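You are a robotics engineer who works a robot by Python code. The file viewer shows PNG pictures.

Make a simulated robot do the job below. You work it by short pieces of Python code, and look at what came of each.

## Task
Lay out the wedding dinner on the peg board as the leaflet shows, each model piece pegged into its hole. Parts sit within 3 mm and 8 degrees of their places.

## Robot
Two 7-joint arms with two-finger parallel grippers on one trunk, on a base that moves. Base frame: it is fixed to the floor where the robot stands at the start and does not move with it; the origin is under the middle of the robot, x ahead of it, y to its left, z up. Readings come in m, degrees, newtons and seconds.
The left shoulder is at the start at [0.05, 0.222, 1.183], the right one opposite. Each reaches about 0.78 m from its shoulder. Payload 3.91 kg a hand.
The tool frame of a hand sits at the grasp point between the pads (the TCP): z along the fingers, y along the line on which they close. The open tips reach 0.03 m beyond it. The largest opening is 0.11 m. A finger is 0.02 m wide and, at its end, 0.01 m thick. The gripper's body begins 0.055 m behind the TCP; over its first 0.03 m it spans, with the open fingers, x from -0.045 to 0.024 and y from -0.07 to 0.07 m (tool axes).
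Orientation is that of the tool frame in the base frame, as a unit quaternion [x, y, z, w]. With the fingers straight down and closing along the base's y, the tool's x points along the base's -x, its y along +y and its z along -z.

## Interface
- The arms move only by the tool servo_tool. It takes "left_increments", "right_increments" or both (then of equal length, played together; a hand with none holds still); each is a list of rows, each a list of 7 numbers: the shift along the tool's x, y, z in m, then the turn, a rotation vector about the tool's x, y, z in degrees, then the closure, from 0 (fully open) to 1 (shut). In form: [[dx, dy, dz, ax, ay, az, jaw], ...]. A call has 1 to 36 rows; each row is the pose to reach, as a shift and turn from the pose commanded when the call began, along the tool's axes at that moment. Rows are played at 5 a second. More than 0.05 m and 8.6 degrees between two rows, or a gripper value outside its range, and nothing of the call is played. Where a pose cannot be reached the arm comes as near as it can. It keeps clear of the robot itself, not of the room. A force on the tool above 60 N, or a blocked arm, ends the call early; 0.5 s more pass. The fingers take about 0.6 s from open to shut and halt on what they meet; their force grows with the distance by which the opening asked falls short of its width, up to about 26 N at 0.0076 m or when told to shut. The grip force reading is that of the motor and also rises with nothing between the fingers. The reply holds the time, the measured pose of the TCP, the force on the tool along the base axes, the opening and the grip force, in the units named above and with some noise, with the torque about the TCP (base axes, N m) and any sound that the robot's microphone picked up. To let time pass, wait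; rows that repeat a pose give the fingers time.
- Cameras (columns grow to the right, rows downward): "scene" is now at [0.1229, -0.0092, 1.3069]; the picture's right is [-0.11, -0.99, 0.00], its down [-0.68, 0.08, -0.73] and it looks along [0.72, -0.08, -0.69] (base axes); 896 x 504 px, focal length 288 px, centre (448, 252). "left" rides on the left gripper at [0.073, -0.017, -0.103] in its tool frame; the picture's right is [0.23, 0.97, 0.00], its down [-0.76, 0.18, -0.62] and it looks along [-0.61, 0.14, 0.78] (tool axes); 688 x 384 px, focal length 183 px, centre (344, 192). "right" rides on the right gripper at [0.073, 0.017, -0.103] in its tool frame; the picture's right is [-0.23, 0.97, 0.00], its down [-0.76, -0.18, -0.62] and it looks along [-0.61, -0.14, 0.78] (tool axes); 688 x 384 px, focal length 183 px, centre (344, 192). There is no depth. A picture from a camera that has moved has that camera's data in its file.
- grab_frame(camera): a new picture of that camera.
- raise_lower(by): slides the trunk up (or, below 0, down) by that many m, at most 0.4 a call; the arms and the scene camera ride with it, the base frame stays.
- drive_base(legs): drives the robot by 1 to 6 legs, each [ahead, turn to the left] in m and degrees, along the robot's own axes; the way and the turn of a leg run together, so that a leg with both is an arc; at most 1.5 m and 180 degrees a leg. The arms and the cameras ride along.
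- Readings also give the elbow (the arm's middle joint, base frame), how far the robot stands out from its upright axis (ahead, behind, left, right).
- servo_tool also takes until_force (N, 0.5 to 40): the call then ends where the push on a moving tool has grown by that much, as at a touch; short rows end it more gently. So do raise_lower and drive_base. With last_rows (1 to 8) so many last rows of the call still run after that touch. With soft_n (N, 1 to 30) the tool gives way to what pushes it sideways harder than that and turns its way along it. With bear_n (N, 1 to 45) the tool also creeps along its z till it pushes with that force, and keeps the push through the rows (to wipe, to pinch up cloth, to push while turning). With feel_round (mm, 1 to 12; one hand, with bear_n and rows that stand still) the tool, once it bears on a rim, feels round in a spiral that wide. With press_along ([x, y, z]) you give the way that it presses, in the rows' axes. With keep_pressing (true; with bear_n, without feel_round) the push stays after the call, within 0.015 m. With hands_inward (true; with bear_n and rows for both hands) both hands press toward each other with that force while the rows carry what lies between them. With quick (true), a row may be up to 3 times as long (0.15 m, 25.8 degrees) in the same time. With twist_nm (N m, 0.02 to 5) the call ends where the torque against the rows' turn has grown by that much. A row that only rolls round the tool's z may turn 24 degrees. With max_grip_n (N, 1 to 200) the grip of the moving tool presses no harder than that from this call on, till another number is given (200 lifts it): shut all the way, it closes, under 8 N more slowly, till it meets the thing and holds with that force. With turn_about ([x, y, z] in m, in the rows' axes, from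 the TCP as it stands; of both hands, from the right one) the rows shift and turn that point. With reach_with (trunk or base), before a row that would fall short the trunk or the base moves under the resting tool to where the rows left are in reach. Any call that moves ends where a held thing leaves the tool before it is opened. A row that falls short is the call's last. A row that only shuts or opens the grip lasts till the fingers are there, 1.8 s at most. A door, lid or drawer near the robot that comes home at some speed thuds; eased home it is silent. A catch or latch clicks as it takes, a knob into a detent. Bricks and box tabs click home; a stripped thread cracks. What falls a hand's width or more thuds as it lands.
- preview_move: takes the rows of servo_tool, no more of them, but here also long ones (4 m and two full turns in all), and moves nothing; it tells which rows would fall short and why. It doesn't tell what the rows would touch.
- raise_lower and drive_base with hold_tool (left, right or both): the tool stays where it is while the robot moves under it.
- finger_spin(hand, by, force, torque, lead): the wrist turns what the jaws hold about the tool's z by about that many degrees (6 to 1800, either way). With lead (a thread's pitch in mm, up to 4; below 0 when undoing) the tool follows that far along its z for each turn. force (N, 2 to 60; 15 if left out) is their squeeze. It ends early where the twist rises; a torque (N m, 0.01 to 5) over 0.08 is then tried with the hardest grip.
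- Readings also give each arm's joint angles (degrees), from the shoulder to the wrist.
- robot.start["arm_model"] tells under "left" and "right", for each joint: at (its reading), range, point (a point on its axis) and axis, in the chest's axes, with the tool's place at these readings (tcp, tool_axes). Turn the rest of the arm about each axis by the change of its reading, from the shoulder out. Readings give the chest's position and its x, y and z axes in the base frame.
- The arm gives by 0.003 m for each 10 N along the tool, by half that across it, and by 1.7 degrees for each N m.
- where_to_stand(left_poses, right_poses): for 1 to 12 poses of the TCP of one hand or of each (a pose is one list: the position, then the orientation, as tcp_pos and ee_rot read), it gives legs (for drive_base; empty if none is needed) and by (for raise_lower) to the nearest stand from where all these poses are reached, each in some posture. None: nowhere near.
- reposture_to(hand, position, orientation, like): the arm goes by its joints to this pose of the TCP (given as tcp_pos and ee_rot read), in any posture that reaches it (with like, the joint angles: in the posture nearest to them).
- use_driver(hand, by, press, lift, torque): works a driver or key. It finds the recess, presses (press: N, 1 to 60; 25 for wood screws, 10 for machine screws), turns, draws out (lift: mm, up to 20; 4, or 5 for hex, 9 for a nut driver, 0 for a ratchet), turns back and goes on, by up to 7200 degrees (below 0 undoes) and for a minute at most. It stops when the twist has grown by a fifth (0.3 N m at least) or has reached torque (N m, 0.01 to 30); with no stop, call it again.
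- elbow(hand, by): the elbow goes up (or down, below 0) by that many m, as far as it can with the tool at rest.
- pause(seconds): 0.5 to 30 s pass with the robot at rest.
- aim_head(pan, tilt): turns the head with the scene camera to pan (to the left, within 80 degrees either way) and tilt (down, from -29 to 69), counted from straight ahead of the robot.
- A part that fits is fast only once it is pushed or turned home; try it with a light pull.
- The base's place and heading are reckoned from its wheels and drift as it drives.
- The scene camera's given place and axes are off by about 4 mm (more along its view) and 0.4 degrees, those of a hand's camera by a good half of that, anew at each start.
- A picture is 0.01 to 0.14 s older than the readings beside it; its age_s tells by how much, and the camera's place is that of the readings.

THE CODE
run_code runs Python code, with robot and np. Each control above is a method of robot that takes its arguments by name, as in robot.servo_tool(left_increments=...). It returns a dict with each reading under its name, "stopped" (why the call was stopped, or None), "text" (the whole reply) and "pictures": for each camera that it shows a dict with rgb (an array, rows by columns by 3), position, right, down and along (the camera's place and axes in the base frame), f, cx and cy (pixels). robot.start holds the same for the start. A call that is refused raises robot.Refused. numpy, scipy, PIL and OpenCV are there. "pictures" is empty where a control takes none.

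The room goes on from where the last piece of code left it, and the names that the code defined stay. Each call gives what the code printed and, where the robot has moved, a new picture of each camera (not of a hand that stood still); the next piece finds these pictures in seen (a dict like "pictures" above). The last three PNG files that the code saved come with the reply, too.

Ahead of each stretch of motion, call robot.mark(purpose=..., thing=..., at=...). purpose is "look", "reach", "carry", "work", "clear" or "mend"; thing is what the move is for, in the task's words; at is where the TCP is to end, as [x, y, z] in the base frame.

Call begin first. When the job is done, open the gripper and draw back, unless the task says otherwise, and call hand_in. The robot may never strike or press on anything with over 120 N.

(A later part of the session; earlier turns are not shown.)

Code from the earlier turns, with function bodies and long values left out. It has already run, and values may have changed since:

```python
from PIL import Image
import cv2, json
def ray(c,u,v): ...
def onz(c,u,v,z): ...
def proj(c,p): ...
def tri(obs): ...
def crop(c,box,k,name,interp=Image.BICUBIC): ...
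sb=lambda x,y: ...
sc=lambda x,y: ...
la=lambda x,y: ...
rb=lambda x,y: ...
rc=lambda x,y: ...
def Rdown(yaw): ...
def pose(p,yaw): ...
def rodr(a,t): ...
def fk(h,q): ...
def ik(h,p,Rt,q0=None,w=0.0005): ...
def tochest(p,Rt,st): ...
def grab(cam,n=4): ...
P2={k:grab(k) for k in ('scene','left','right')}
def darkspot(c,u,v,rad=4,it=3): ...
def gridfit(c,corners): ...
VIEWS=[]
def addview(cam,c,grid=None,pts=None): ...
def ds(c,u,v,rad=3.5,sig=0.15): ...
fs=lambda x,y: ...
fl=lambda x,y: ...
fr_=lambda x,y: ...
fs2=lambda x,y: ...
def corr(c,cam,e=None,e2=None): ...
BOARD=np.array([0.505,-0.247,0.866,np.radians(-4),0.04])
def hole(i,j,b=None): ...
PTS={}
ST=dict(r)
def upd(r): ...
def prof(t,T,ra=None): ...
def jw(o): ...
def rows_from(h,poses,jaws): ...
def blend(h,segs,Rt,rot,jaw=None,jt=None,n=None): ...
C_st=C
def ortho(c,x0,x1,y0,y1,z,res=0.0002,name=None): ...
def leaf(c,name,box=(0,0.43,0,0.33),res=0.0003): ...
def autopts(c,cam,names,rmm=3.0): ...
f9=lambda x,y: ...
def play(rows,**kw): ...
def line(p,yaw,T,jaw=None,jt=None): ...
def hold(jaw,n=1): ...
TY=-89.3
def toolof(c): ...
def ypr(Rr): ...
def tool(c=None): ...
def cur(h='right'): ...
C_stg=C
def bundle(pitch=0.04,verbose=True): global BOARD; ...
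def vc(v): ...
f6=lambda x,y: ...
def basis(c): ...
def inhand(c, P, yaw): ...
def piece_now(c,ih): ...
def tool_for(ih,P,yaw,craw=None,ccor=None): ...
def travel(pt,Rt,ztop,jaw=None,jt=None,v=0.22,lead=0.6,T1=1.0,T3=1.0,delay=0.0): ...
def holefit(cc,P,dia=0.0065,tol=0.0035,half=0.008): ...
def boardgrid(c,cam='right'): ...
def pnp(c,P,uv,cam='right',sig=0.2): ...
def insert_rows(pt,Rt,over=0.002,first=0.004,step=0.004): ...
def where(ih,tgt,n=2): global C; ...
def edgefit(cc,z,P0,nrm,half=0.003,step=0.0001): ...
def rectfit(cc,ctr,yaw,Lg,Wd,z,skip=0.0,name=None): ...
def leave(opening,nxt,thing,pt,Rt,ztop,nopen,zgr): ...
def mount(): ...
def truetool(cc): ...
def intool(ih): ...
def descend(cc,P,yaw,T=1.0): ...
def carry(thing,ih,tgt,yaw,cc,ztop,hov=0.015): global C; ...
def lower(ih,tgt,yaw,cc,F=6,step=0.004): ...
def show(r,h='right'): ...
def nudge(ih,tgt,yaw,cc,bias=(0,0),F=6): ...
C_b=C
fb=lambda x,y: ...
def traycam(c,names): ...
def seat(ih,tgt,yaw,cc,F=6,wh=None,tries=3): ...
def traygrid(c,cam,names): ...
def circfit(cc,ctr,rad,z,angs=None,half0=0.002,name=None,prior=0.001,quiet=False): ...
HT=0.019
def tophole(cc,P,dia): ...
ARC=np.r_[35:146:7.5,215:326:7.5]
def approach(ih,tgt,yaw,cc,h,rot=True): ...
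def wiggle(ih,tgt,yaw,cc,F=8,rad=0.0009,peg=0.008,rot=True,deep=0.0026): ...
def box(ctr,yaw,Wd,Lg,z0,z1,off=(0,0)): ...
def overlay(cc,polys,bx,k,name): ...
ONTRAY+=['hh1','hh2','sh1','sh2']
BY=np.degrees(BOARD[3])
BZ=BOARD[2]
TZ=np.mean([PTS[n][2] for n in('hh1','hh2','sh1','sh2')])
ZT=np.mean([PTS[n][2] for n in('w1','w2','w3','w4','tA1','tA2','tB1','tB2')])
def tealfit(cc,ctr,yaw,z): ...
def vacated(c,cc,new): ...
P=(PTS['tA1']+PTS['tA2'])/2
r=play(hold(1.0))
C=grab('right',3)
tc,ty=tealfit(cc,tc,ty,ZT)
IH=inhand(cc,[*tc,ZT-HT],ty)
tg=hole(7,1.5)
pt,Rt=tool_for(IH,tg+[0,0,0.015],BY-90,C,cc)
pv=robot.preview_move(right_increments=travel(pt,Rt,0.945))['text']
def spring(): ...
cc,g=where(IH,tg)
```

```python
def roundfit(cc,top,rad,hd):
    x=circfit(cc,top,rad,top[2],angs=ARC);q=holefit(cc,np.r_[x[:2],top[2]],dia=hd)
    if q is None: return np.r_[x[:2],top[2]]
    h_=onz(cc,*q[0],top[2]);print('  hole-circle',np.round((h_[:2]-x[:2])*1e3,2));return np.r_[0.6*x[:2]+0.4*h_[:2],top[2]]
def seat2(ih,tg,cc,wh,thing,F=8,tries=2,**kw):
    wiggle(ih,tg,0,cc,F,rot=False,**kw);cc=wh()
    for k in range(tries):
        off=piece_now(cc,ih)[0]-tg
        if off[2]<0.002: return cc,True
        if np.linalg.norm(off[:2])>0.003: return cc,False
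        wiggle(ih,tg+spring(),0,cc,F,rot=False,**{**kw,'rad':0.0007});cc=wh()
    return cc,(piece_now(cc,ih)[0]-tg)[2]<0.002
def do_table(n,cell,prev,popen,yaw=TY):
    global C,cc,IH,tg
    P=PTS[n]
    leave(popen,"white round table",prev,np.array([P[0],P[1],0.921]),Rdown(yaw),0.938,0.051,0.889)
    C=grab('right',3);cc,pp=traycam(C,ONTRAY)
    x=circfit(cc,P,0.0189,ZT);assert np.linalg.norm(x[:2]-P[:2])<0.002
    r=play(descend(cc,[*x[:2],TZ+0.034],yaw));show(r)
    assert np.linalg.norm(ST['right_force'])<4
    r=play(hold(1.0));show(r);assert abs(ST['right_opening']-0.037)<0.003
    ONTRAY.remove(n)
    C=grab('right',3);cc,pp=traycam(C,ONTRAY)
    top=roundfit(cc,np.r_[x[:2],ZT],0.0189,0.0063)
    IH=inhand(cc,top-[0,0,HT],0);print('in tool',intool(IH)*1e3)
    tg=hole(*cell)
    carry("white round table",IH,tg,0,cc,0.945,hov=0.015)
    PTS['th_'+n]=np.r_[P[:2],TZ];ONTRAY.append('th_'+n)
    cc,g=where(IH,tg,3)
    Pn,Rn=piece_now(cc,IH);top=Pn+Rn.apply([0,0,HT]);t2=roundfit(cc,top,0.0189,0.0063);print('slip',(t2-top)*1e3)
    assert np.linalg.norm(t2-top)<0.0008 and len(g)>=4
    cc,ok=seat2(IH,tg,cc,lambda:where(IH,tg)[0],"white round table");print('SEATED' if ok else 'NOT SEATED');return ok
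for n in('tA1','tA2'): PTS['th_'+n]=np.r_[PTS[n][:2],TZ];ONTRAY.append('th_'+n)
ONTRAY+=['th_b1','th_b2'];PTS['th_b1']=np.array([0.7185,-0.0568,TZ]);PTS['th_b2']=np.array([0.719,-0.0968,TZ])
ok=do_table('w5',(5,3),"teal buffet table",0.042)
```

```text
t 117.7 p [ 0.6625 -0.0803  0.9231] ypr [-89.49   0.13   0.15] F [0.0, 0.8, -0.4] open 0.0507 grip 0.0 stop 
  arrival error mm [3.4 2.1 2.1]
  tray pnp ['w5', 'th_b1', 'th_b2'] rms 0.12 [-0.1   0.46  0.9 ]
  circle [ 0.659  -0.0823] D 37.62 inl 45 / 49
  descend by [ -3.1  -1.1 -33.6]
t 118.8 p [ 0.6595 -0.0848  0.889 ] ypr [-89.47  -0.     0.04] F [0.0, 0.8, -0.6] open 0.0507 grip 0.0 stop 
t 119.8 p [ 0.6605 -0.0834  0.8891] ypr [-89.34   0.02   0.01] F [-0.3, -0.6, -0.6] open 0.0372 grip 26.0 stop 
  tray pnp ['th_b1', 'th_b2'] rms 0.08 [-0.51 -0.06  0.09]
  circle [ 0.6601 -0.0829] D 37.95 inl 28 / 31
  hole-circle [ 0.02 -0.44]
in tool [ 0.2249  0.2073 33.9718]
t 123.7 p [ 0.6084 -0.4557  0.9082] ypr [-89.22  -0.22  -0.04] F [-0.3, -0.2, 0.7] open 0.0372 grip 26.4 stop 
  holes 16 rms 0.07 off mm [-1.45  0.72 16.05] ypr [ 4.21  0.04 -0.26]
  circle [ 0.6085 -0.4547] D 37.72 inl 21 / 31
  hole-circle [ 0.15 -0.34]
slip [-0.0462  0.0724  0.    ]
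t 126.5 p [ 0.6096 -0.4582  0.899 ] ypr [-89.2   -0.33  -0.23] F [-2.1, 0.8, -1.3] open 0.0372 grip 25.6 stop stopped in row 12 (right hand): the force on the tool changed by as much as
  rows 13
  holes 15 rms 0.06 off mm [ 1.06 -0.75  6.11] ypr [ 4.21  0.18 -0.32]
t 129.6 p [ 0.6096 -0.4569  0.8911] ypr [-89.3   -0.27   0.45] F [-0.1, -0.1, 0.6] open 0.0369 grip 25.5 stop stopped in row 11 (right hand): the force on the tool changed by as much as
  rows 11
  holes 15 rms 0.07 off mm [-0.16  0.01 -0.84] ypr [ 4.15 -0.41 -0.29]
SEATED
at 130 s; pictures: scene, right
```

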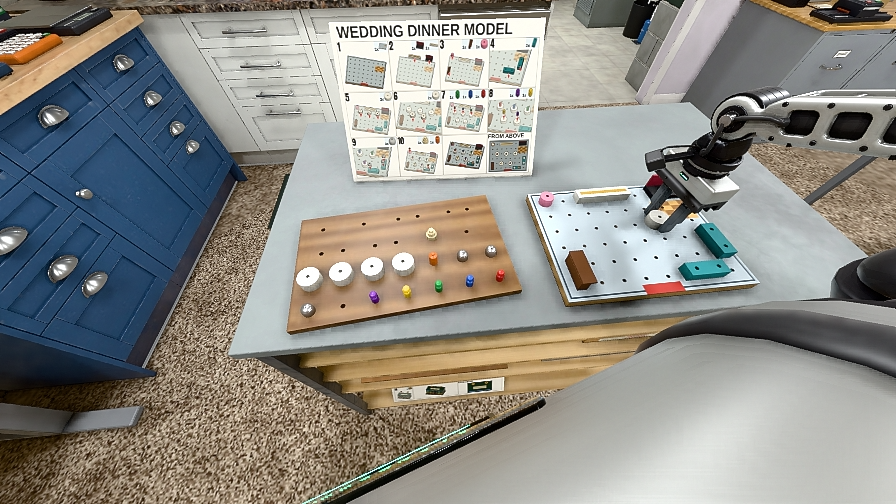

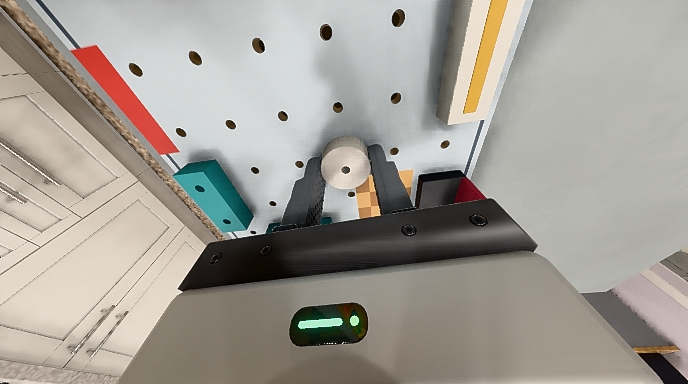

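```python
BIAS=np.array([-0.0007,0,0])
def seat2(ih,tg,cc,wh,thing,F=8,tries=2,**kw):
    wiggle(ih,tg+BIAS,0,cc,F,rot=False,**kw);cc=wh()
    for k in range(tries):
        off=piece_now(cc,ih)[0]-tg
        if off[2]<0.002: return cc,True
        if np.linalg.norm(off[:2])>0.003: return cc,False
        wiggle(ih,tg+spring(),0,cc,F,rot=False,**{**kw,'rad':0.0007});cc=wh()
    return cc,(piece_now(cc,ih)[0]-tg)[2]<0.002
Pn,Rn=piece_now(cc,IH);top=Pn+Rn.apply([0,0,HT]);print('in-hand shift',(roundfit(cc,top,0.0189,0.0063)-top)*1e3)
ok=do_table('w4',(3,3),"white round table",0.051)
```

```text
circle [ 0.6096 -0.4556] D 37.78 inl 29 / 31
  hole-circle [-0.02 -0.32]
in-hand shift [-0.0954 -0.189   0.    ]
t 134.6 p [0.5972 0.0467 0.921 ] ypr [-89.38   0.1   -0.01] F [0.0, -0.1, 0.0] open 0.0512 grip 0.1 stop 
  arrival error mm [-0.3 -0.1 -0. ]
  tray pnp ['w3', 'w4', 'sh1', 'sh2', 'th_tB1', 'th_tB2'] rms 0.11 [ 0.15 -0.37 -1.08]
  circle [0.5976 0.0469] D 37.66 inl 47 / 49
  descend by [ -0.   -0.7 -32.4]
t 135.9 p [0.597  0.0468 0.8884] ypr [-89.34   0.09   0.05] F [0.7, -0.5, 0.1] open 0.0512 grip 0.0 stop 
t 136.5 p [0.597  0.0467 0.8882] ypr [-89.33   0.09   0.06] F [0.3, -0.5, -0.2] open 0.037 grip 26.6 stop 
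  tray pnp ['w3', 'sh1', 'sh2', 'th_tB1', 'th_tB2'] rms 0.13 [ 0.33  0.17 -1.56]
  circle [0.5977 0.0469] D 37.70 inl 30 / 31
  hole-circle [-0.09 -0.25]
in tool [-0.8102  0.1665 34.4862]
t 140.5 p [ 0.6173 -0.3741  0.9087] ypr [-89.36   0.    -0.05] F [-0.6, -0.5, -0.2] open 0.037 grip 26.2 stop 
  holes 17 rms 0.06 off mm [ 1.54  0.52 14.98] ypr [ 4.17  0.13 -0.08]
  circle [ 0.6177 -0.3754] D 37.56 inl 24 / 31
  hole-circle [-0.25 -0.12]
slip [ 0.1301 -0.0536  0.    ]
t 143.6 p [ 0.6137 -0.3766  0.8938] ypr [-89.31   0.09  -0.04] F [0.7, 0.0, -0.8] open 0.037 grip 26.0 stop stopped in row 12 (right hand): the force on the tool changed by as much as
  rows 12
  holes 16 rms 0.06 off mm [-0.44 -0.34  0.  ] ypr [ 4.11  0.08 -0.01]
SEATED
at 144 s; pictures: scene, right
```

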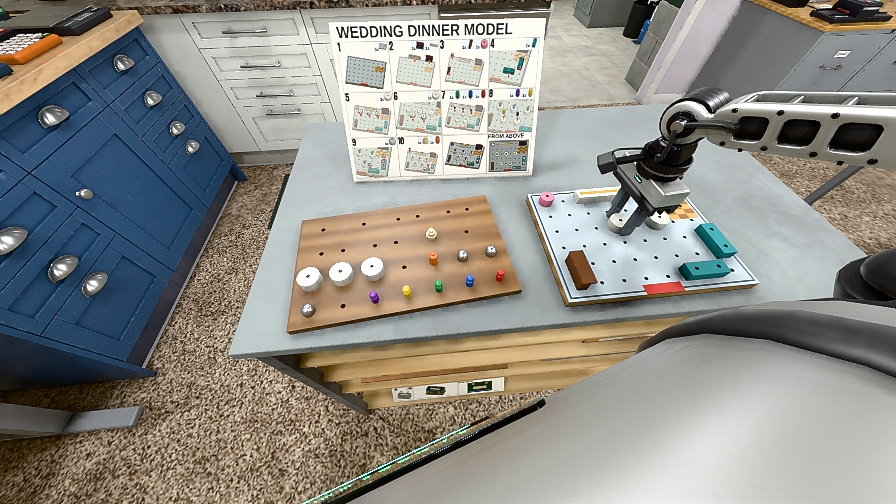

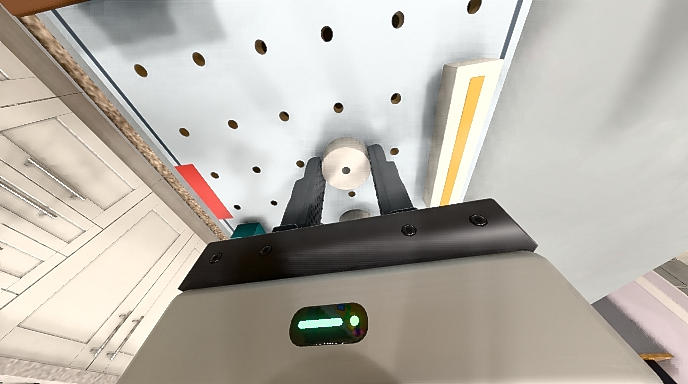

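```python
ok=do_table('w3',(1,3),"white round table",0.051)
```

```text
t 148.4 p [0.5954 0.1002 0.9219] ypr [-89.32  -0.04  -0.11] F [-0.1, 0.7, -0.1] open 0.0512 grip 0.0 stop 
  arrival error mm [-1.4 -0.5  0.9]
  tray pnp ['w2', 'w3', 'hh2', 'sh1', 'sh2', 'th_tB1', 'th_pink', 'th_tA2', 'th_w4'] rms 0.13 [ 0.36 -1.06 -0.22]
  circle [0.5969 0.1009] D 37.82 inl 45 / 49
  descend by [  1.   -0.3 -32.2]
t 149.7 p [0.5973 0.1017 0.8902] ypr [-88.89   0.1    0.08] F [-0.3, -0.4, -0.2] open 0.0512 grip 0.2 stop 
t 150.3 p [0.5972 0.1018 0.89  ] ypr [-88.89   0.1    0.08] F [-1.1, -0.2, 0.6] open 0.0372 grip 25.9 stop 
  tray pnp ['w2', 'hh2', 'sh1', 'th_tB1', 'th_tB2', 'th_pink', 'th_tA2', 'th_w4'] rms 0.10 [ 0.17  0.22 -0.13]
  circle [0.5976 0.1008] D 37.71 inl 29 / 31
  hole-circle [-0.17 -0.37]
in tool [-1.1322  0.1497 35.2804]
t 154.3 p [ 0.6188 -0.2951  0.9091] ypr [-88.9    0.11  -0.03] F [0.3, -0.2, -0.9] open 0.0372 grip 25.9 stop 
  holes 11 rms 0.07 off mm [-1.72  0.74 15.43] ypr [4.18 0.09 0.01]
  circle [ 0.6202 -0.2952] D 37.76 inl 27 / 31
  hole-circle [-0.16 -0.47]
slip [0.0543 0.0178 0.    ]
t 157.2 p [ 0.6213 -0.2966  0.8947] ypr [-88.94   0.05   0.02] F [-0.4, 0.1, 0.6] open 0.0372 grip 26.1 stop stopped in row 12 (right hand): the force on the tool changed by as much as
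  rows 12
  holes 12 rms 0.06 off mm [ 0.32 -0.45 -0.08] ypr [ 4.15  0.06 -0.03]
SEATED
at 157 s; pictures: scene, right
```

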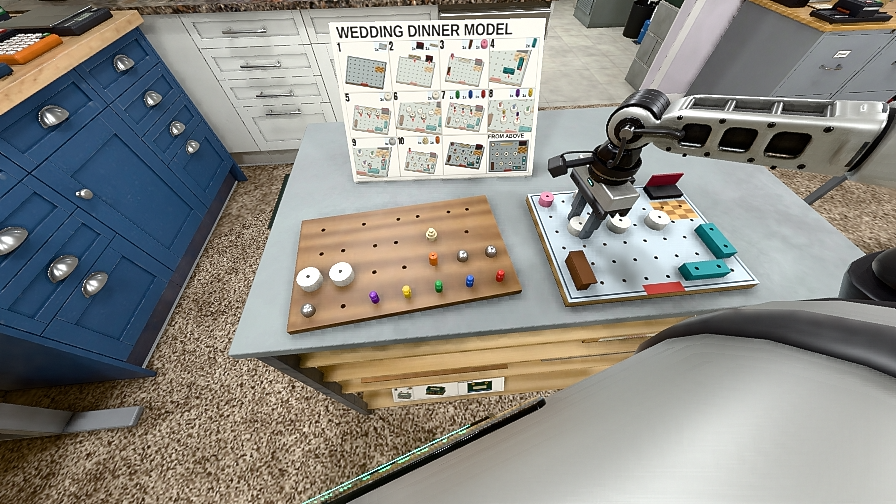

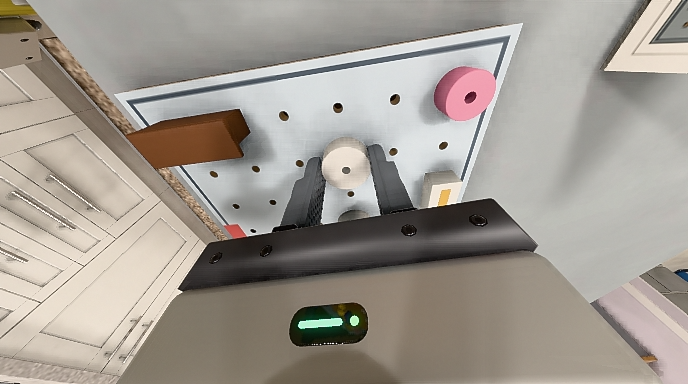

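```python
ok=do_table('w2',(4,1),"white round table",0.051)
```

```text
t 161.9 p [0.5957 0.1544 0.9203] ypr [-89.35  -0.15   0.37] F [-0.5, 0.2, -1.0] open 0.051 grip 0.0 stop 
  arrival error mm [-0.4 -0.2 -0.7]
  tray pnp ['w1', 'w2', 'hh1', 'hh2', 'th_pink', 'th_tA1', 'th_tA2', 'th_w3'] rms 0.15 [ 0.15 -0.83 -0.15]
  circle [0.5963 0.1547] D 37.77 inl 47 / 49
  descend by [  0.2  -0.5 -30.7]
t 163.1 p [0.5964 0.1551 0.8904] ypr [-89.38  -0.16  -0.16] F [0.0, 0.1, -0.4] open 0.051 grip 0.0 stop 
t 163.7 p [0.5964 0.1551 0.8904] ypr [-89.38  -0.15  -0.15] F [0.2, -0.8, -0.1] open 0.0371 grip 26.1 stop 
  tray pnp ['w1', 'hh1', 'hh2', 'th_tB1', 'th_pink', 'th_tA1', 'th_tA2', 'th_w3'] rms 0.14 [0.22 0.25 0.56]
  circle [0.5968 0.1547] D 37.64 inl 29 / 31
  hole-circle [-0.25 -0.42]
in tool [-0.0375  0.2184 35.0895]
t 168.3 p [ 0.5326 -0.4092  0.9057] ypr [-89.34  -0.    -0.08] F [-1.4, -0.8, -0.3] open 0.0371 grip 26.1 stop 
  holes 14 rms 0.07 off mm [ 0.82  0.69 12.53] ypr [ 4.1  -0.04  0.07]
  circle [ 0.5341 -0.4091] D 37.34 inl 29 / 31
  hole-circle [-0.08 -0.26]
slip [0.0371 0.0407 0.    ]
t 171.4 p [ 0.5338 -0.4096  0.8928] ypr [-89.41  -0.1   -0.13] F [0.3, -0.4, 1.2] open 0.0371 grip 26.1 stop stopped in row 12 (right hand): the force on the tool changed by as much as
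  rows 12
  holes 14 rms 0.06 off mm [-0.2   0.25 -0.18] ypr [ 4.12  0.03 -0.03]
SEATED
at 171 s; pictures: scene, right
```

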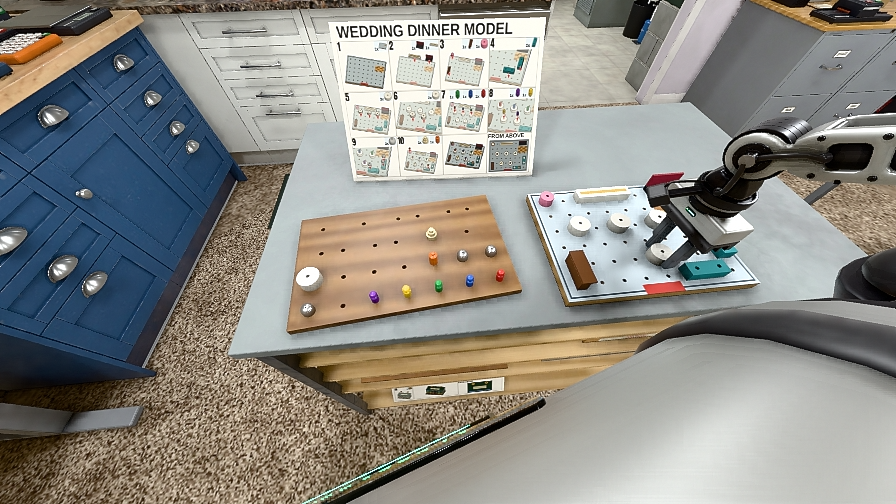

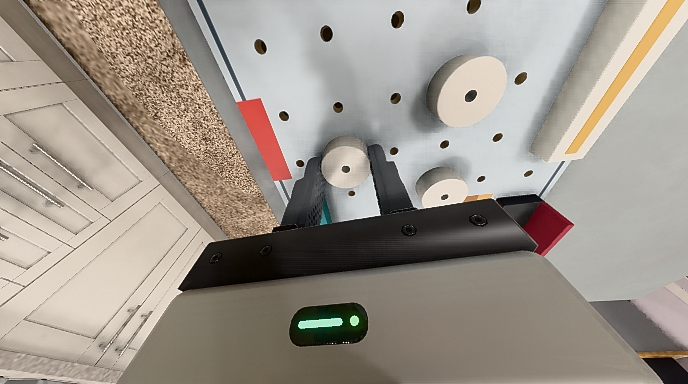

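```python
C_41=C;cc_41=cc
ok=do_table('w1',(2,1),"white round table",0.051)
```

```text
t 177.0 p [0.5948 0.2081 0.9208] ypr [-89.29  -0.13  -0.17] F [0.0, -0.2, -0.6] open 0.051 grip 0.0 stop 
  arrival error mm [-0.6 -0.5 -0.2]
  tray pnp ['w1', 'hh1', 'hh2', 'th_tA1', 'th_w2'] rms 0.13 [-0.83  0.13  0.  ]
  circle [0.5957 0.2088] D 37.78 inl 47 / 49
  descend by [  1.8   0.5 -31.8]
t 178.3 p [0.5926 0.2082 0.8898] ypr [-89.01   0.22  -0.14] F [-1.0, -0.3, -0.4] open 0.051 grip 0.0 stop 
t 178.9 p [0.5927 0.2082 0.8897] ypr [-89.02   0.23  -0.11] F [0.7, -0.8, -0.4] open 0.0369 grip 26.3 stop 
  tray pnp ['hh1', 'th_tA1', 'th_tA2', 'th_w2'] rms 0.08 [ 1.11 -1.01 -0.25]
  circle [0.5942 0.2084] D 37.79 inl 28 / 31
  hole-circle [-0.24 -0.39]
in tool [-0.8095  0.1651 34.2819]
t 183.4 p [ 0.54   -0.3319  0.91  ] ypr [-89.04   0.17  -0.03] F [-0.5, -0.7, 0.6] open 0.0369 grip 26.7 stop 
  holes 12 rms 0.05 off mm [ 0.5  -0.95 15.91] ypr [ 4.1   0.03 -0.05]
  circle [ 0.5397 -0.3308] D 37.62 inl 26 / 31
  hole-circle [-0.13 -0.28]
slip [0.0274 0.1011 0.    ]
t 184.7 p [ 0.536  -0.3297  0.9016] ypr [-89.1    0.18  -0.06] F [0.7, 0.1, 2.7] open 0.0369 grip 26.0 stop stopped in row 4 (right hand): the force on the tool changed by as much as 
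  rows 12
  holes 10 rms 0.05 off mm [-2.14  0.39  8.51] ypr [ 4.1  -0.02 -0.06]
t 186.0 p [ 0.5393 -0.3303  0.9004] ypr [-89.05   0.14  -0.28] F [-2.9, -0.4, 4.2] open 0.0369 grip 25.9 stop stopped in row 4 (right hand): the force on the tool changed by as much as 
  rows 11
  holes 11 rms 0.06 off mm [0.63 0.09 7.36] ypr [ 4.09  0.16 -0.08]
t 188.8 p [ 0.5381 -0.331   0.8922] ypr [-89.08   0.19  -0.09] F [-0.3, -1.6, 0.2] open 0.0369 grip 26.1 stop stopped in row 11 (right hand): the force on the tool changed by as much as
  rows 11
  holes 11 rms 0.05 off mm [ 0.35 -0.08 -0.54] ypr [ 4.1  -0.01 -0.04]
SEATED
at 189 s; pictures: scene, right
```

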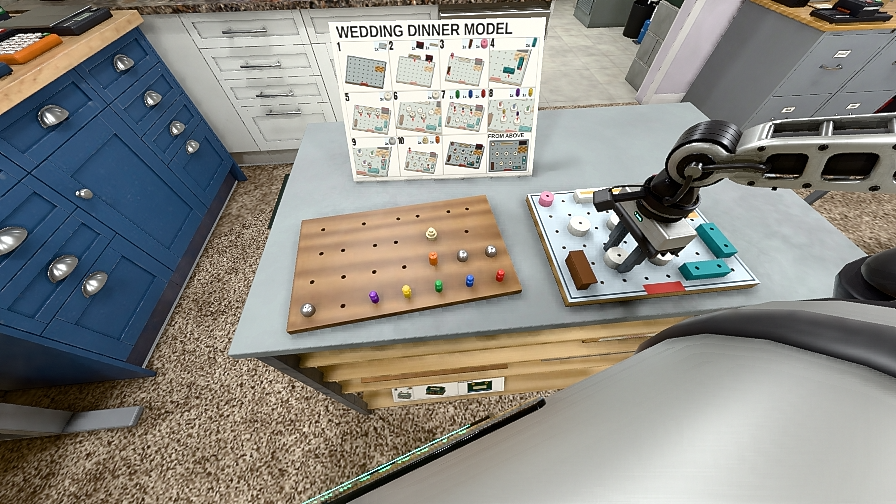

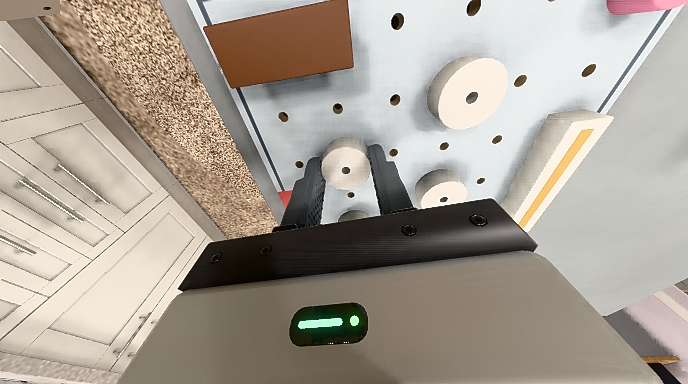

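```python
vb=[v for v in VIEWS if v['c'] is C_b][0];vsg=[v for v in VIEWS if v['c'] is C_stg][0]
ex=(PTS['w4']-PTS['w1'])[:2]/3;print(ex,np.linalg.norm(ex))
row1=lambda k:np.r_[PTS['pink'][:2]+(k-1)*ex,TZ];row2=lambda k:np.r_[PTS['w1'][:2]+k*ex,TZ]
SM=dict(dome1=row1(0),purple=row1(2),yellow=row1(3),green=row1(4),blue=row1(5),red=row1(6),urn=row2(4),dome2=row2(5),dome3=row2(6))
SM['cake']=np.r_[onz(vc(vb),260,80,TZ+0.008)[:2],TZ]
for n,p in SM.items(): print(n,p)
def side(cc,P,w=0.016,h=(-0.008,0.036),res=0.0001):
    d=P-cc['position'];u=np.array([d[1],-d[0],0]);u/=np.linalg.norm(u)
    a=np.arange(-w,w,res);b=np.arange(h[1],h[0],-res);B,A=np.meshgrid(b,a,indexing='ij')
    uv=proj(cc,P+A[...,None]*u+B[...,None]*np.array([0,0,1.])).astype(np.float32)-0.5
    im=cv2.remap(cc['rgb'],uv[...,0],uv[...,1],cv2.INTER_CUBIC).copy()
    for z in np.arange(0,h[1],0.005): cv2.line(im,(0,int((h[1]-z)/res)),(25,int((h[1]-z)/res)),(255,255,255),1)
    for x in np.arange(-0.015,0.016,0.005): cv2.line(im,(int((x+w)/res),0),(int((x+w)/res),15),(255,255,255),1)
    print('elev',np.degrees(np.arctan2(-d[2],np.linalg.norm(d[:2]))));return im
vbar=[v for v in VIEWS if v['grid'] and abs(v['c']['position'][0]-0.45)<0.02][0]
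hh=(-0.014,0.04)
a=np.hstack([side(vc(vsg),SM['purple'],h=hh),side(vc(vsg),SM['yellow'],h=hh),side(vc(vbar),SM['red'],h=hh),side(vc(vbar),SM['blue'],h=hh)])
b=np.hstack([side(vc(vbar),SM['urn'],h=hh),side(vc(vbar),SM['dome2'],h=hh),side(vc(vbar),SM['dome3'],h=hh),side(vc(vbar),SM['cake'],h=hh)])
Image.fromarray(np.vstack([a,b])).save('a.png')
crop(C_b,(0,0,330,225),4,'b.png')
```

```text
[ 0.0007 -0.054 ] 0.05397041463596315
dome1 [0.5385 0.2079 0.8551]
purple [0.5398 0.1    0.8551]
yellow [0.5405 0.046  0.8551]
green [ 0.5411 -0.008   0.8551]
blue [ 0.5418 -0.0619  0.8551]
red [ 0.5425 -0.1159  0.8551]
urn [ 0.5981 -0.0072  0.8551]
dome2 [ 0.5988 -0.0612  0.8551]
dome3 [ 0.5995 -0.1152  0.8551]
cake [ 0.6608 -0.0106  0.8551]
elev 35.56155292497883
elev 34.56353241651445
elev 47.81192973031242
elev 40.11514957636156
elev 31.107392112271263
elev 35.715191684978336
elev 40.74672185990385
elev 27.98243896383257
at 189 s; pictures: a.png, b.png
```

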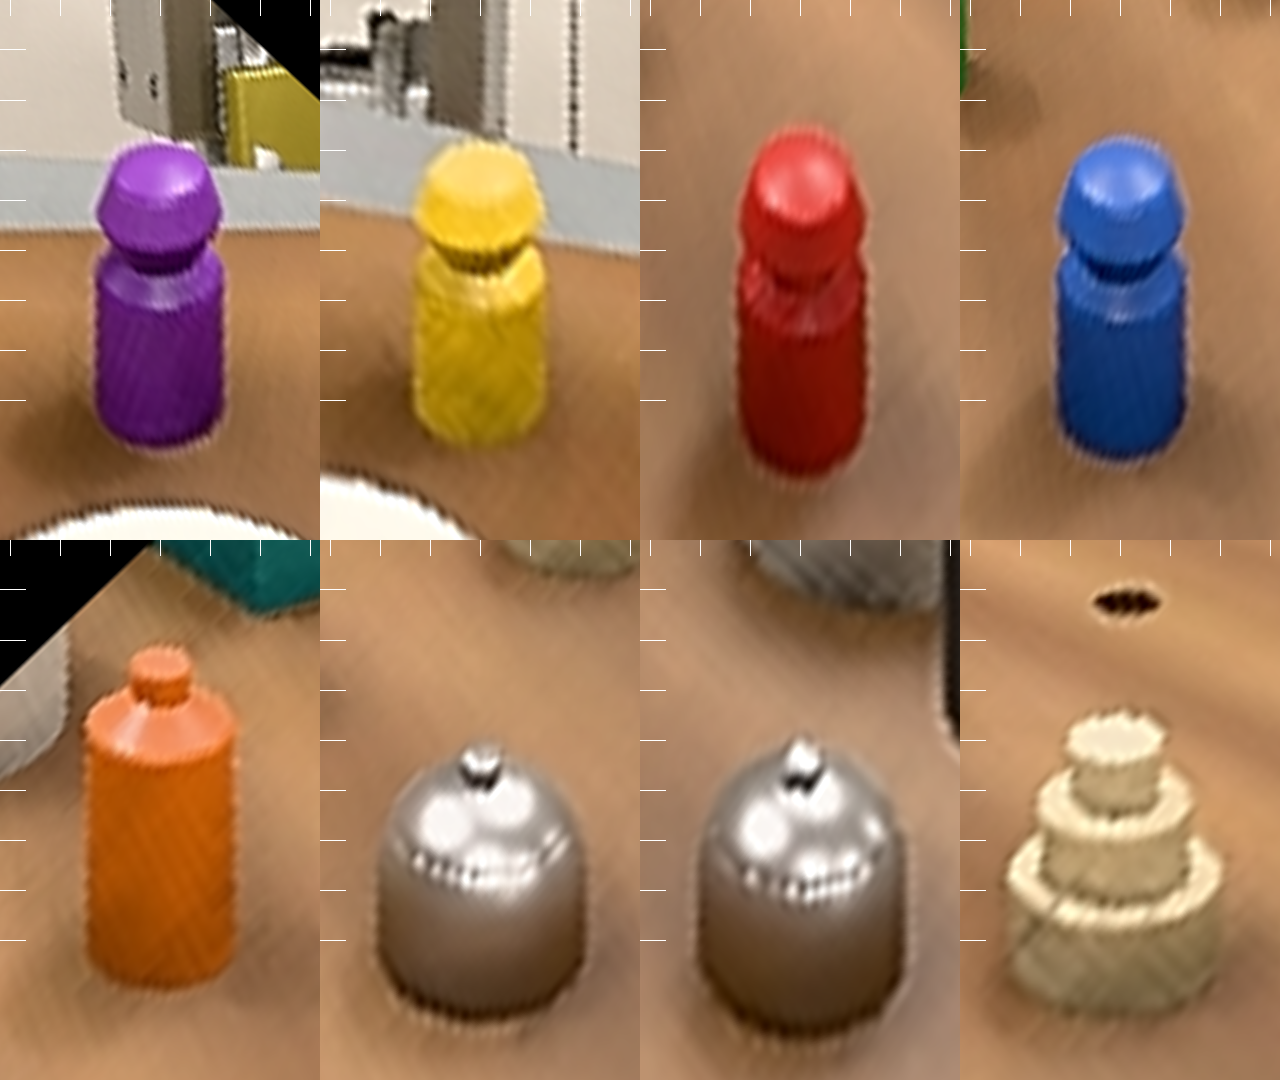

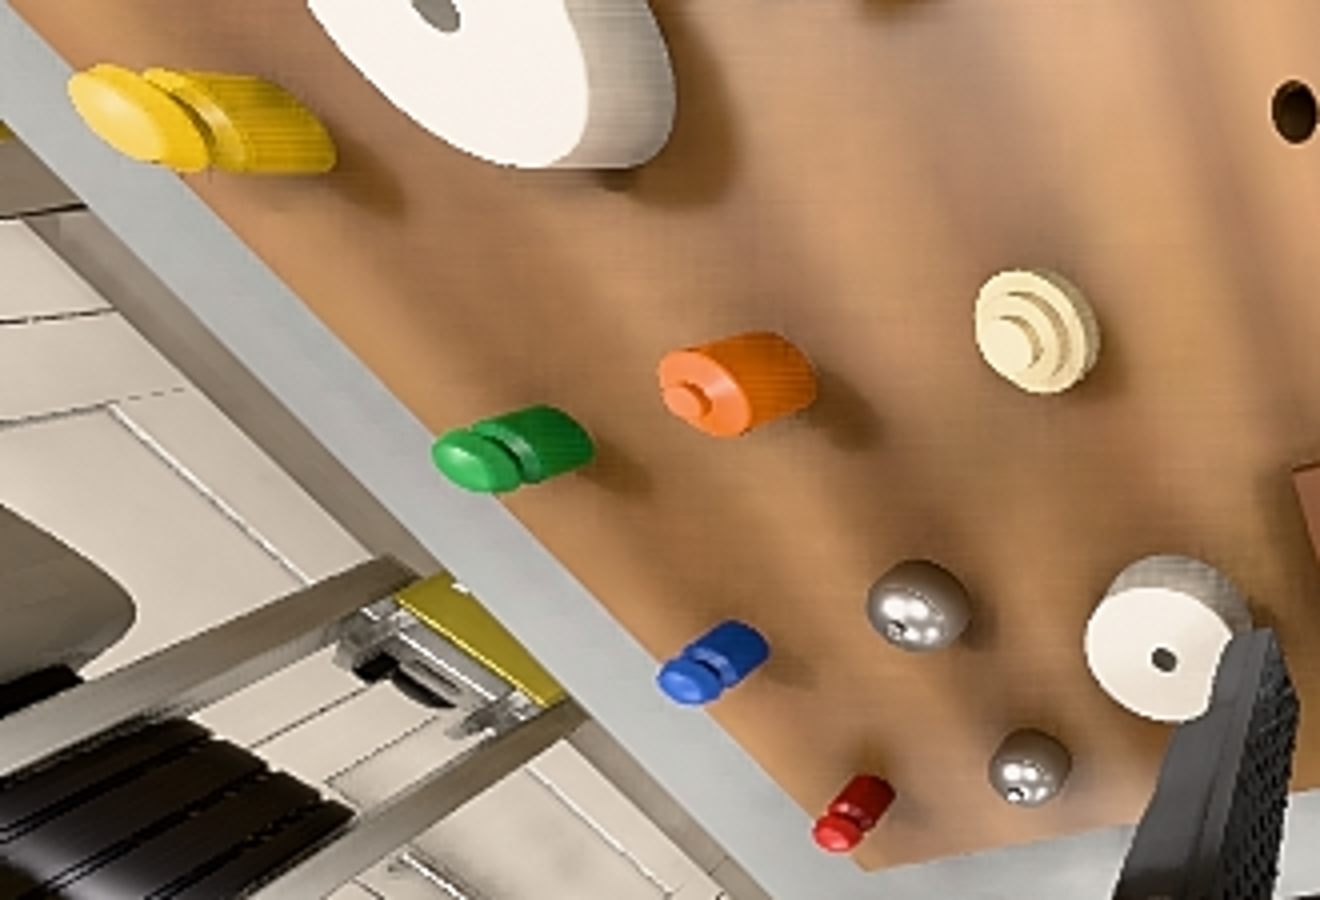

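```python
TOPZ=BZ+HT
TH={}
def seetops(cc,cells):
    for k in cells:
        P=np.r_[hole(*k)[:2],TOPZ];q=holefit(cc,P,dia=0.0063 if k in[(1,3),(3,3),(5,3),(2,1),(4,1)] else 0.007)
        if q:
            h_=onz(cc,*q[0],TOPZ);TH.setdefault(k,[]).append(h_);s_=''
            if k in[(1,3),(3,3),(5,3),(2,1),(4,1)]:
                x=circfit(cc,P,0.0189,TOPZ,quiet=True);s_='circle %s D %.1f'%(np.round((x[:2]-P[:2])*1e3,2),x[2]*2e3)
            print('  top',k,np.round((h_-P)*1e3,2)[:2],'D %.1f'%(q[1]*1e3),s_)
seetops(cc_41,[(3,3),(5,3)]);seetops(cc,[(1,3),(3,3)])
ims=[]
for c in (P2['right'],C_st,C_b):
    ims.append(np.array(Image.fromarray(c['rgb']).crop((260,125,450,200)).resize((1520,600),Image.BICUBIC)))
Image.fromarray(np.vstack(ims[:2])).save('a.png');Image.fromarray(ims[2]).save('b.png')
```

```text
top (3, 3) [-0.33 -0.47] D 6.5 circle [-0.48 -0.25] D 37.5
  top (5, 3) [-0.19  0.08] D 6.1 circle [-0.34  0.49] D 37.7
  top (1, 3) [ 0.41 -0.49] D 6.5 circle [ 0.21 -0.34] D 37.7
  top (3, 3) [-0.37 -0.55] D 6.3 circle [-0.54 -0.34] D 37.7
at 189 s; pictures: a.png, b.png
```

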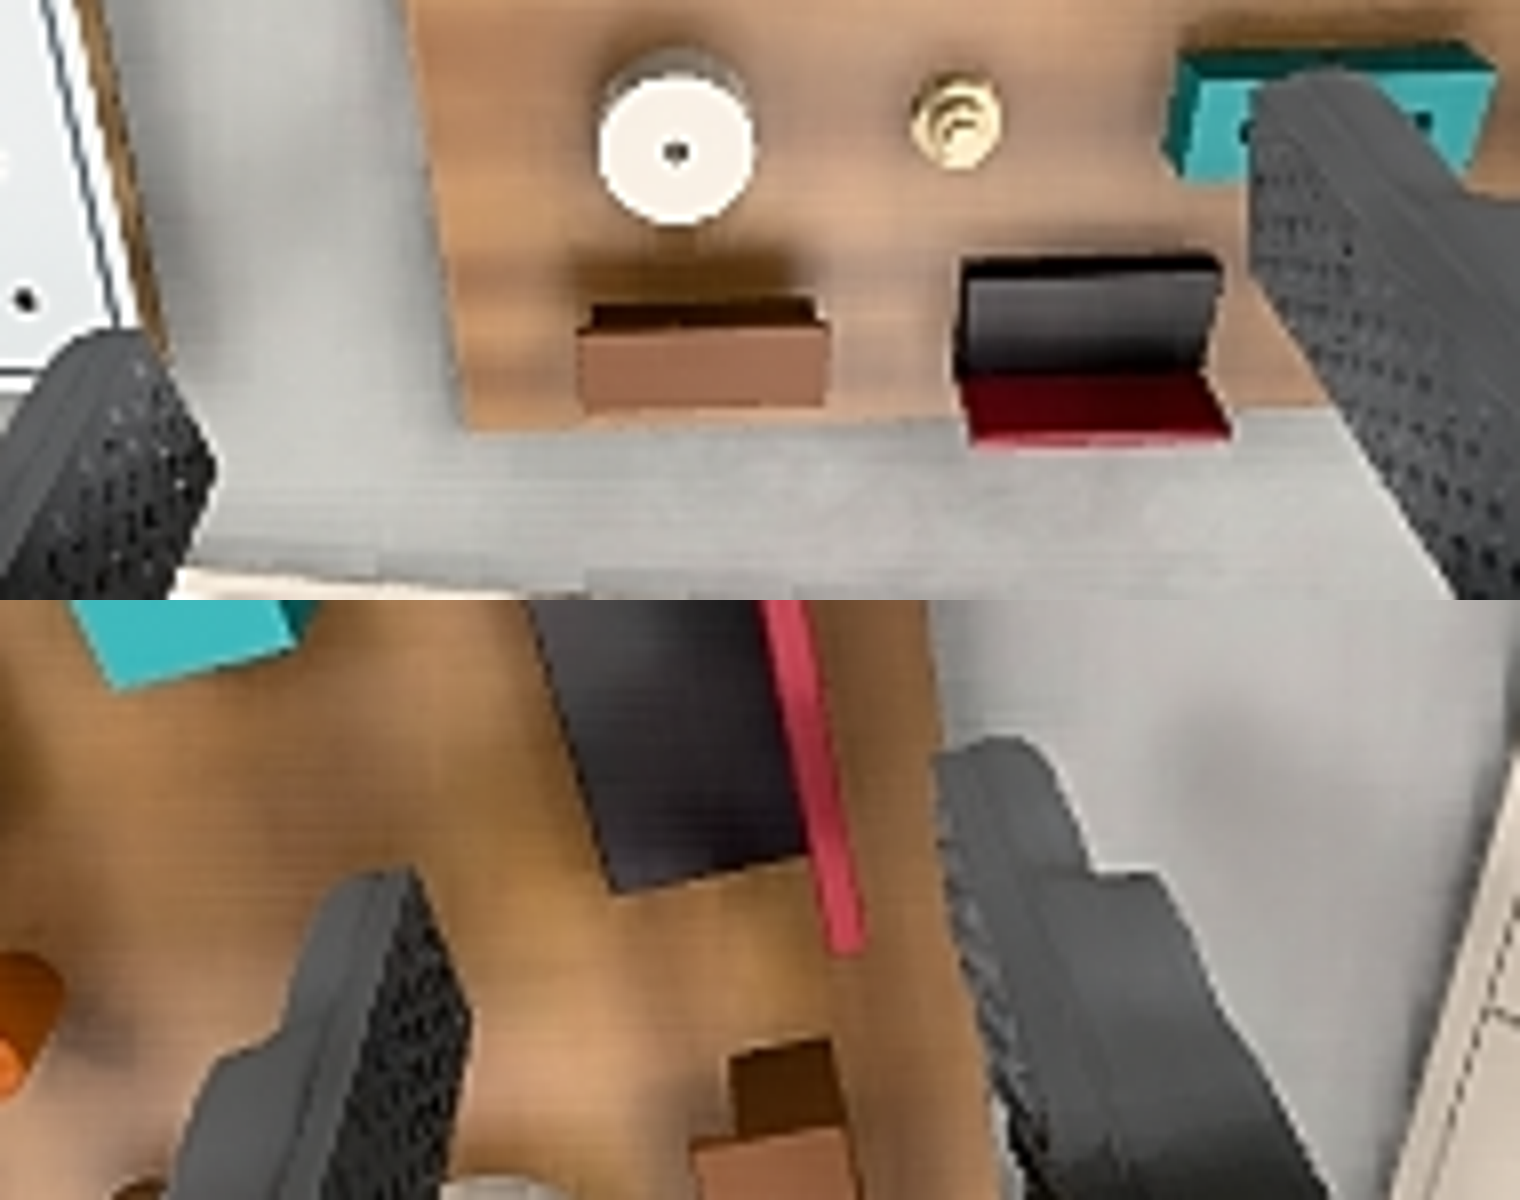

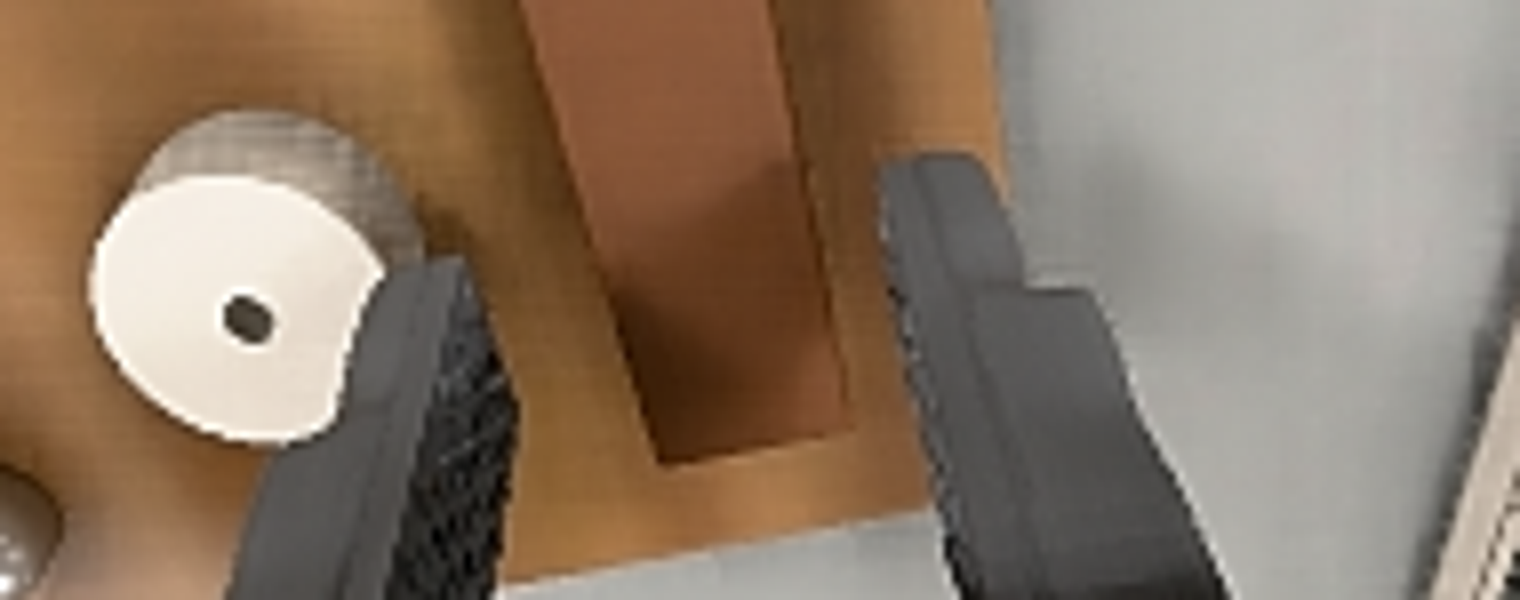

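```python
m=mount();m.update(f=183.4,cx=344.,cy=192.)
f8=lambda x,y:(260+x/8,125+y/8)
for z in(0.028,0.030,0.032):
    print(z,[ (o,np.round((onz(m,*f8(*b),z)-onz(m,*f8(*a),z))[1]*1e3-o*1e3,2),np.round(onz(m,*f8(*a),z)[0]*1e3,1),np.round(onz(m,*f8(*c_),z)[0]*1e3,1)) for o,a,b,c_ in[(0.110,(147,328),(1250,93),(218,465)),(0.0506,(412,268),(932,156),(473,420)),(0.0396,(460,255),(879,160),(521,405))]])
def basefit(cc,P,rad,z=None,span=65,name=None):
    z=P[2] if z is None else z
    d=cc['position']-P;a0=np.degrees(np.arctan2(d[1],d[0]))
    return np.r_[circfit(cc,P,rad,z,angs=a0+np.arange(-span,span+1,5.),half0=0.0018,name=name,prior=0.00002)[:2],z]
P=SM['green']
r=leave(0.051,"green figure","white round table",np.array([P[0],P[1],0.925]),Rdown(TY),0.938,0.028,0.888)
C=grab('right',3);cc,pp=traycam(C,ONTRAY)
print(P);b=basefit(cc,P,0.0065,name='a.png')
crop(C,(290,100,400,220),8,'b.png')
```

```text
0.028 [(0.11, np.float64(1.0), np.float64(8.5), np.float64(-9.5)), (0.0506, np.float64(1.81), np.float64(8.9), np.float64(-10.2)), (0.0396, np.float64(2.65), np.float64(9.2), np.float64(-9.5))]
0.03 [(0.11, np.float64(2.68), np.float64(7.6), np.float64(-10.7)), (0.0506, np.float64(2.6), np.float64(7.9), np.float64(-11.4)), (0.0396, np.float64(3.29), np.float64(8.2), np.float64(-10.7))]
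0.032 [(0.11, np.float64(4.36), np.float64(6.6), np.float64(-12.0)), (0.0506, np.float64(3.4), np.float64(6.9), np.float64(-12.7)), (0.0396, np.float64(3.93), np.float64(7.2), np.float64(-12.0))]
t 192.9 p [ 0.5422 -0.008   0.9259] ypr [-89.02   0.22   0.04] F [-0.7, 0.0, -0.5] open 0.0284 grip 0.0 stop 
  arrival error mm [ 1.  -0.1  0.9]
  tray pnp ['sh2', 'th_tB2', 'th_b1', 'th_b2', 'th_w5', 'th_w4'] rms 0.14 [ 0.08 -0.57 -0.21]
[ 0.5411 -0.008   0.8551]
  circle [ 0.5411 -0.0082] D 13.00 inl 28 / 28
at 193 s; pictures: scene, right, a.png, b.png
```

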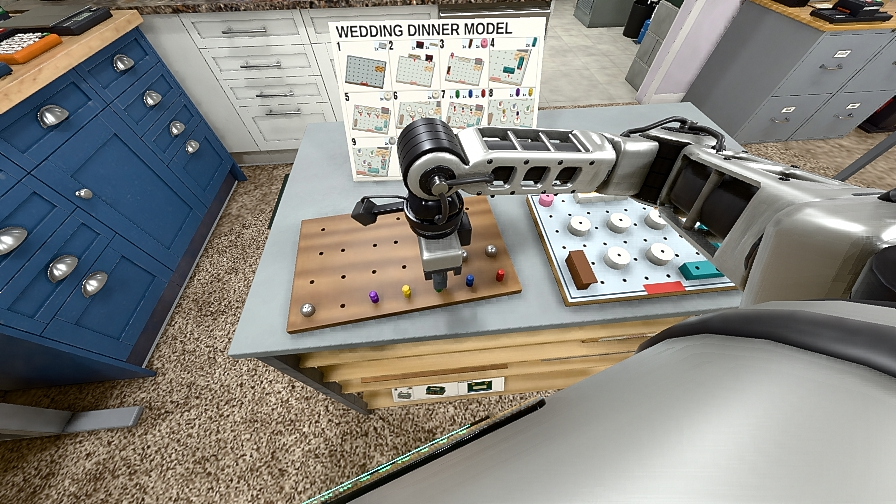

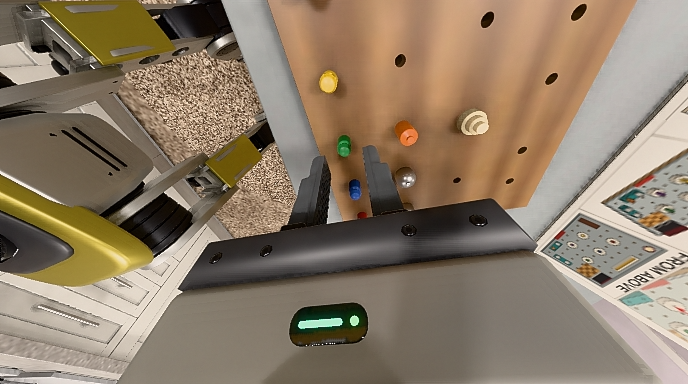

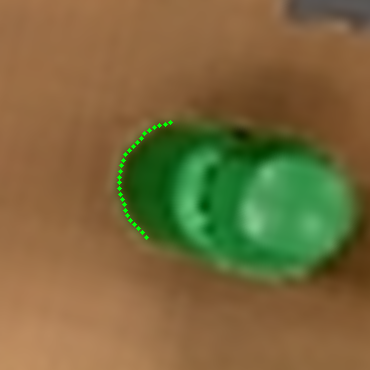

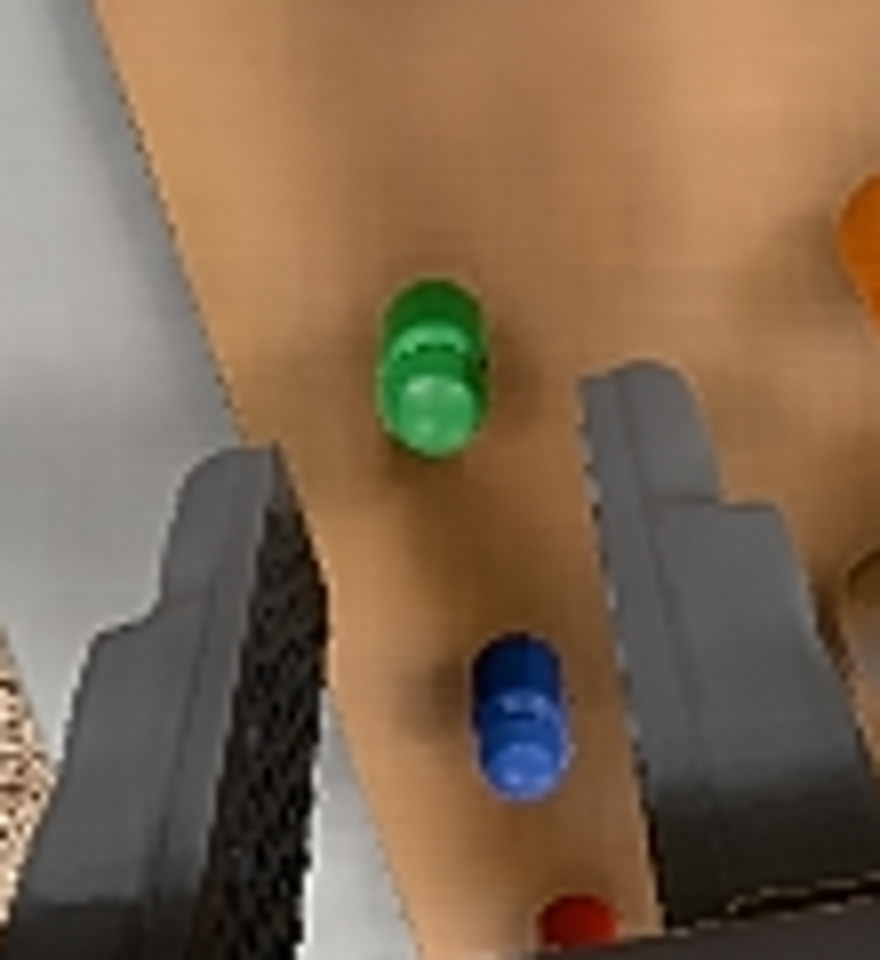

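```python
def pick_small(n,rad,zg,yaw=TY):
    global C,cc,IH
    P=SM[n];b=basefit(cc,P,rad);assert np.linalg.norm(b-P)<0.002
    tgt=np.r_[b[:2],TZ+zg]+Rdown(yaw).apply([0.0008,0,0])
    r=play(descend(cc,tgt,yaw));show(r);assert np.linalg.norm(ST['right_force'])<4
    r=play(hold(1.0));show(r);assert abs(ST['right_opening']-2*rad+0.001)<0.0025
    C=grab('right',3);cc,pp=traycam(C,ONTRAY)
    pt,Rt=truetool(cc);q=Rt.inv().apply(b-pt);q[1]=0.00017;b0=pt+Rt.apply(q);b0[2]=TZ
    b2=basefit(cc,b0,rad,span=55,name='a.png')
    q=Rt.inv().apply(b2-pt);print('in tool raw',q*1e3,'moved',(b2-b)*1e3);q[1]=0.00017
    IH=inhand(cc,pt+Rt.apply(q),0)
    global C_grasp;C_grasp=C
    PTS['th_'+n]=P.copy()
def imshift(c0,c1,ih,rad):
    # shift of the held piece in the hand picture, px
    m=mount();m.update(f=183.4,cx=344.,cy=192.);q=intool(ih)
    uv=proj(m,q+[0,0,-0.010]);w=int(rad*1100);u,v=int(uv[0]),int(uv[1])
    a=c0['rgb'][v-w-3:v+w+3,u-w:u+w].astype(np.float32);b=c1['rgb'][v-w-7:v+w+7,u-w-4:u+w+4].astype(np.float32)
    R_=cv2.matchTemplate(b,a,cv2.TM_CCOEFF_NORMED);i,j=np.unravel_index(R_.argmax(),R_.shape);return j-4,i-4,round(float(R_.max()),2)
def hover_small(n,thing,rad,tgt,yawd=0,ztop=0.962):
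    global C,cc,tg
    tg=np.array(tgt)
    carry(thing,IH,tg,yawd,cc,ztop,hov=0.015);ONTRAY.append('th_'+n)
    cc,g=where(IH,tg,3);assert len(g)>=4
    Pn,Rn=piece_now(cc,IH);b=basefit(cc,Pn,rad,span=55,name='b.png');print('slip',(b-Pn)*1e3,imshift(C_grasp,C,IH,rad))
    return b-Pn
pick_small('green',0.0065,0.033)
tgt=np.r_[hole(5,3)[:2]+[-0.00025,0.0002],TOPZ]
hover_small('green',"green figure",0.0065,tgt)
x=circfit(cc,tg,0.0189,TOPZ,name='a.png');print('table',(x[:2]-tg[:2])*1e3)
Cs=grab('scene',3);u,v=proj(corr(Cs,'scene'),tg).astype(int);crop(Cs,(u-25,v-35,u+35,v+15),16,'c.png')
```

```text
circle [ 0.5411 -0.0082] D 13.00 inl 28 / 28
  descend by [ -1.1  -0.  -37.6]
t 194.3 p [ 0.5413 -0.0073  0.8878] ypr [-89.54  -0.32  -0.01] F [-0.4, -0.7, -1.0] open 0.0284 grip 0.0 stop 
t 195.1 p [ 0.5413 -0.0073  0.8877] ypr [-89.53  -0.31  -0.02] F [-0.7, -0.1, 0.5] open 0.0119 grip 26.1 stop 
  tray pnp ['sh2', 'th_b1', 'th_b2', 'th_w4'] rms 0.08 [ 0.11 -0.35 -0.13]
  circle [ 0.5414 -0.0083] D 13.00 inl 20 / 24
in tool raw [-1.2504  0.1941 32.4613] moved [ 0.3726 -0.131   0.    ]
t 199.2 p [ 0.6081 -0.4542  0.9249] ypr [-89.54  -0.24   0.1 ] F [-0.1, -0.5, 0.2] open 0.0119 grip 25.9 stop 
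  holes 15 rms 0.38 off mm [-0.33  0.67 15.  ] ypr [ 4.27 -0.17  0.04]
  circle [ 0.6092 -0.4549] D 13.00 inl 18 / 24
slip [-0.1924 -0.1217  0.    ] (np.int64(1), np.int64(3), 0.25)
  circle [ 0.6098 -0.4552] D 37.67 inl 28 / 42
table [0.0578 0.2749]
at 199 s; pictures: scene, right, b.png, a.png, c.png
```

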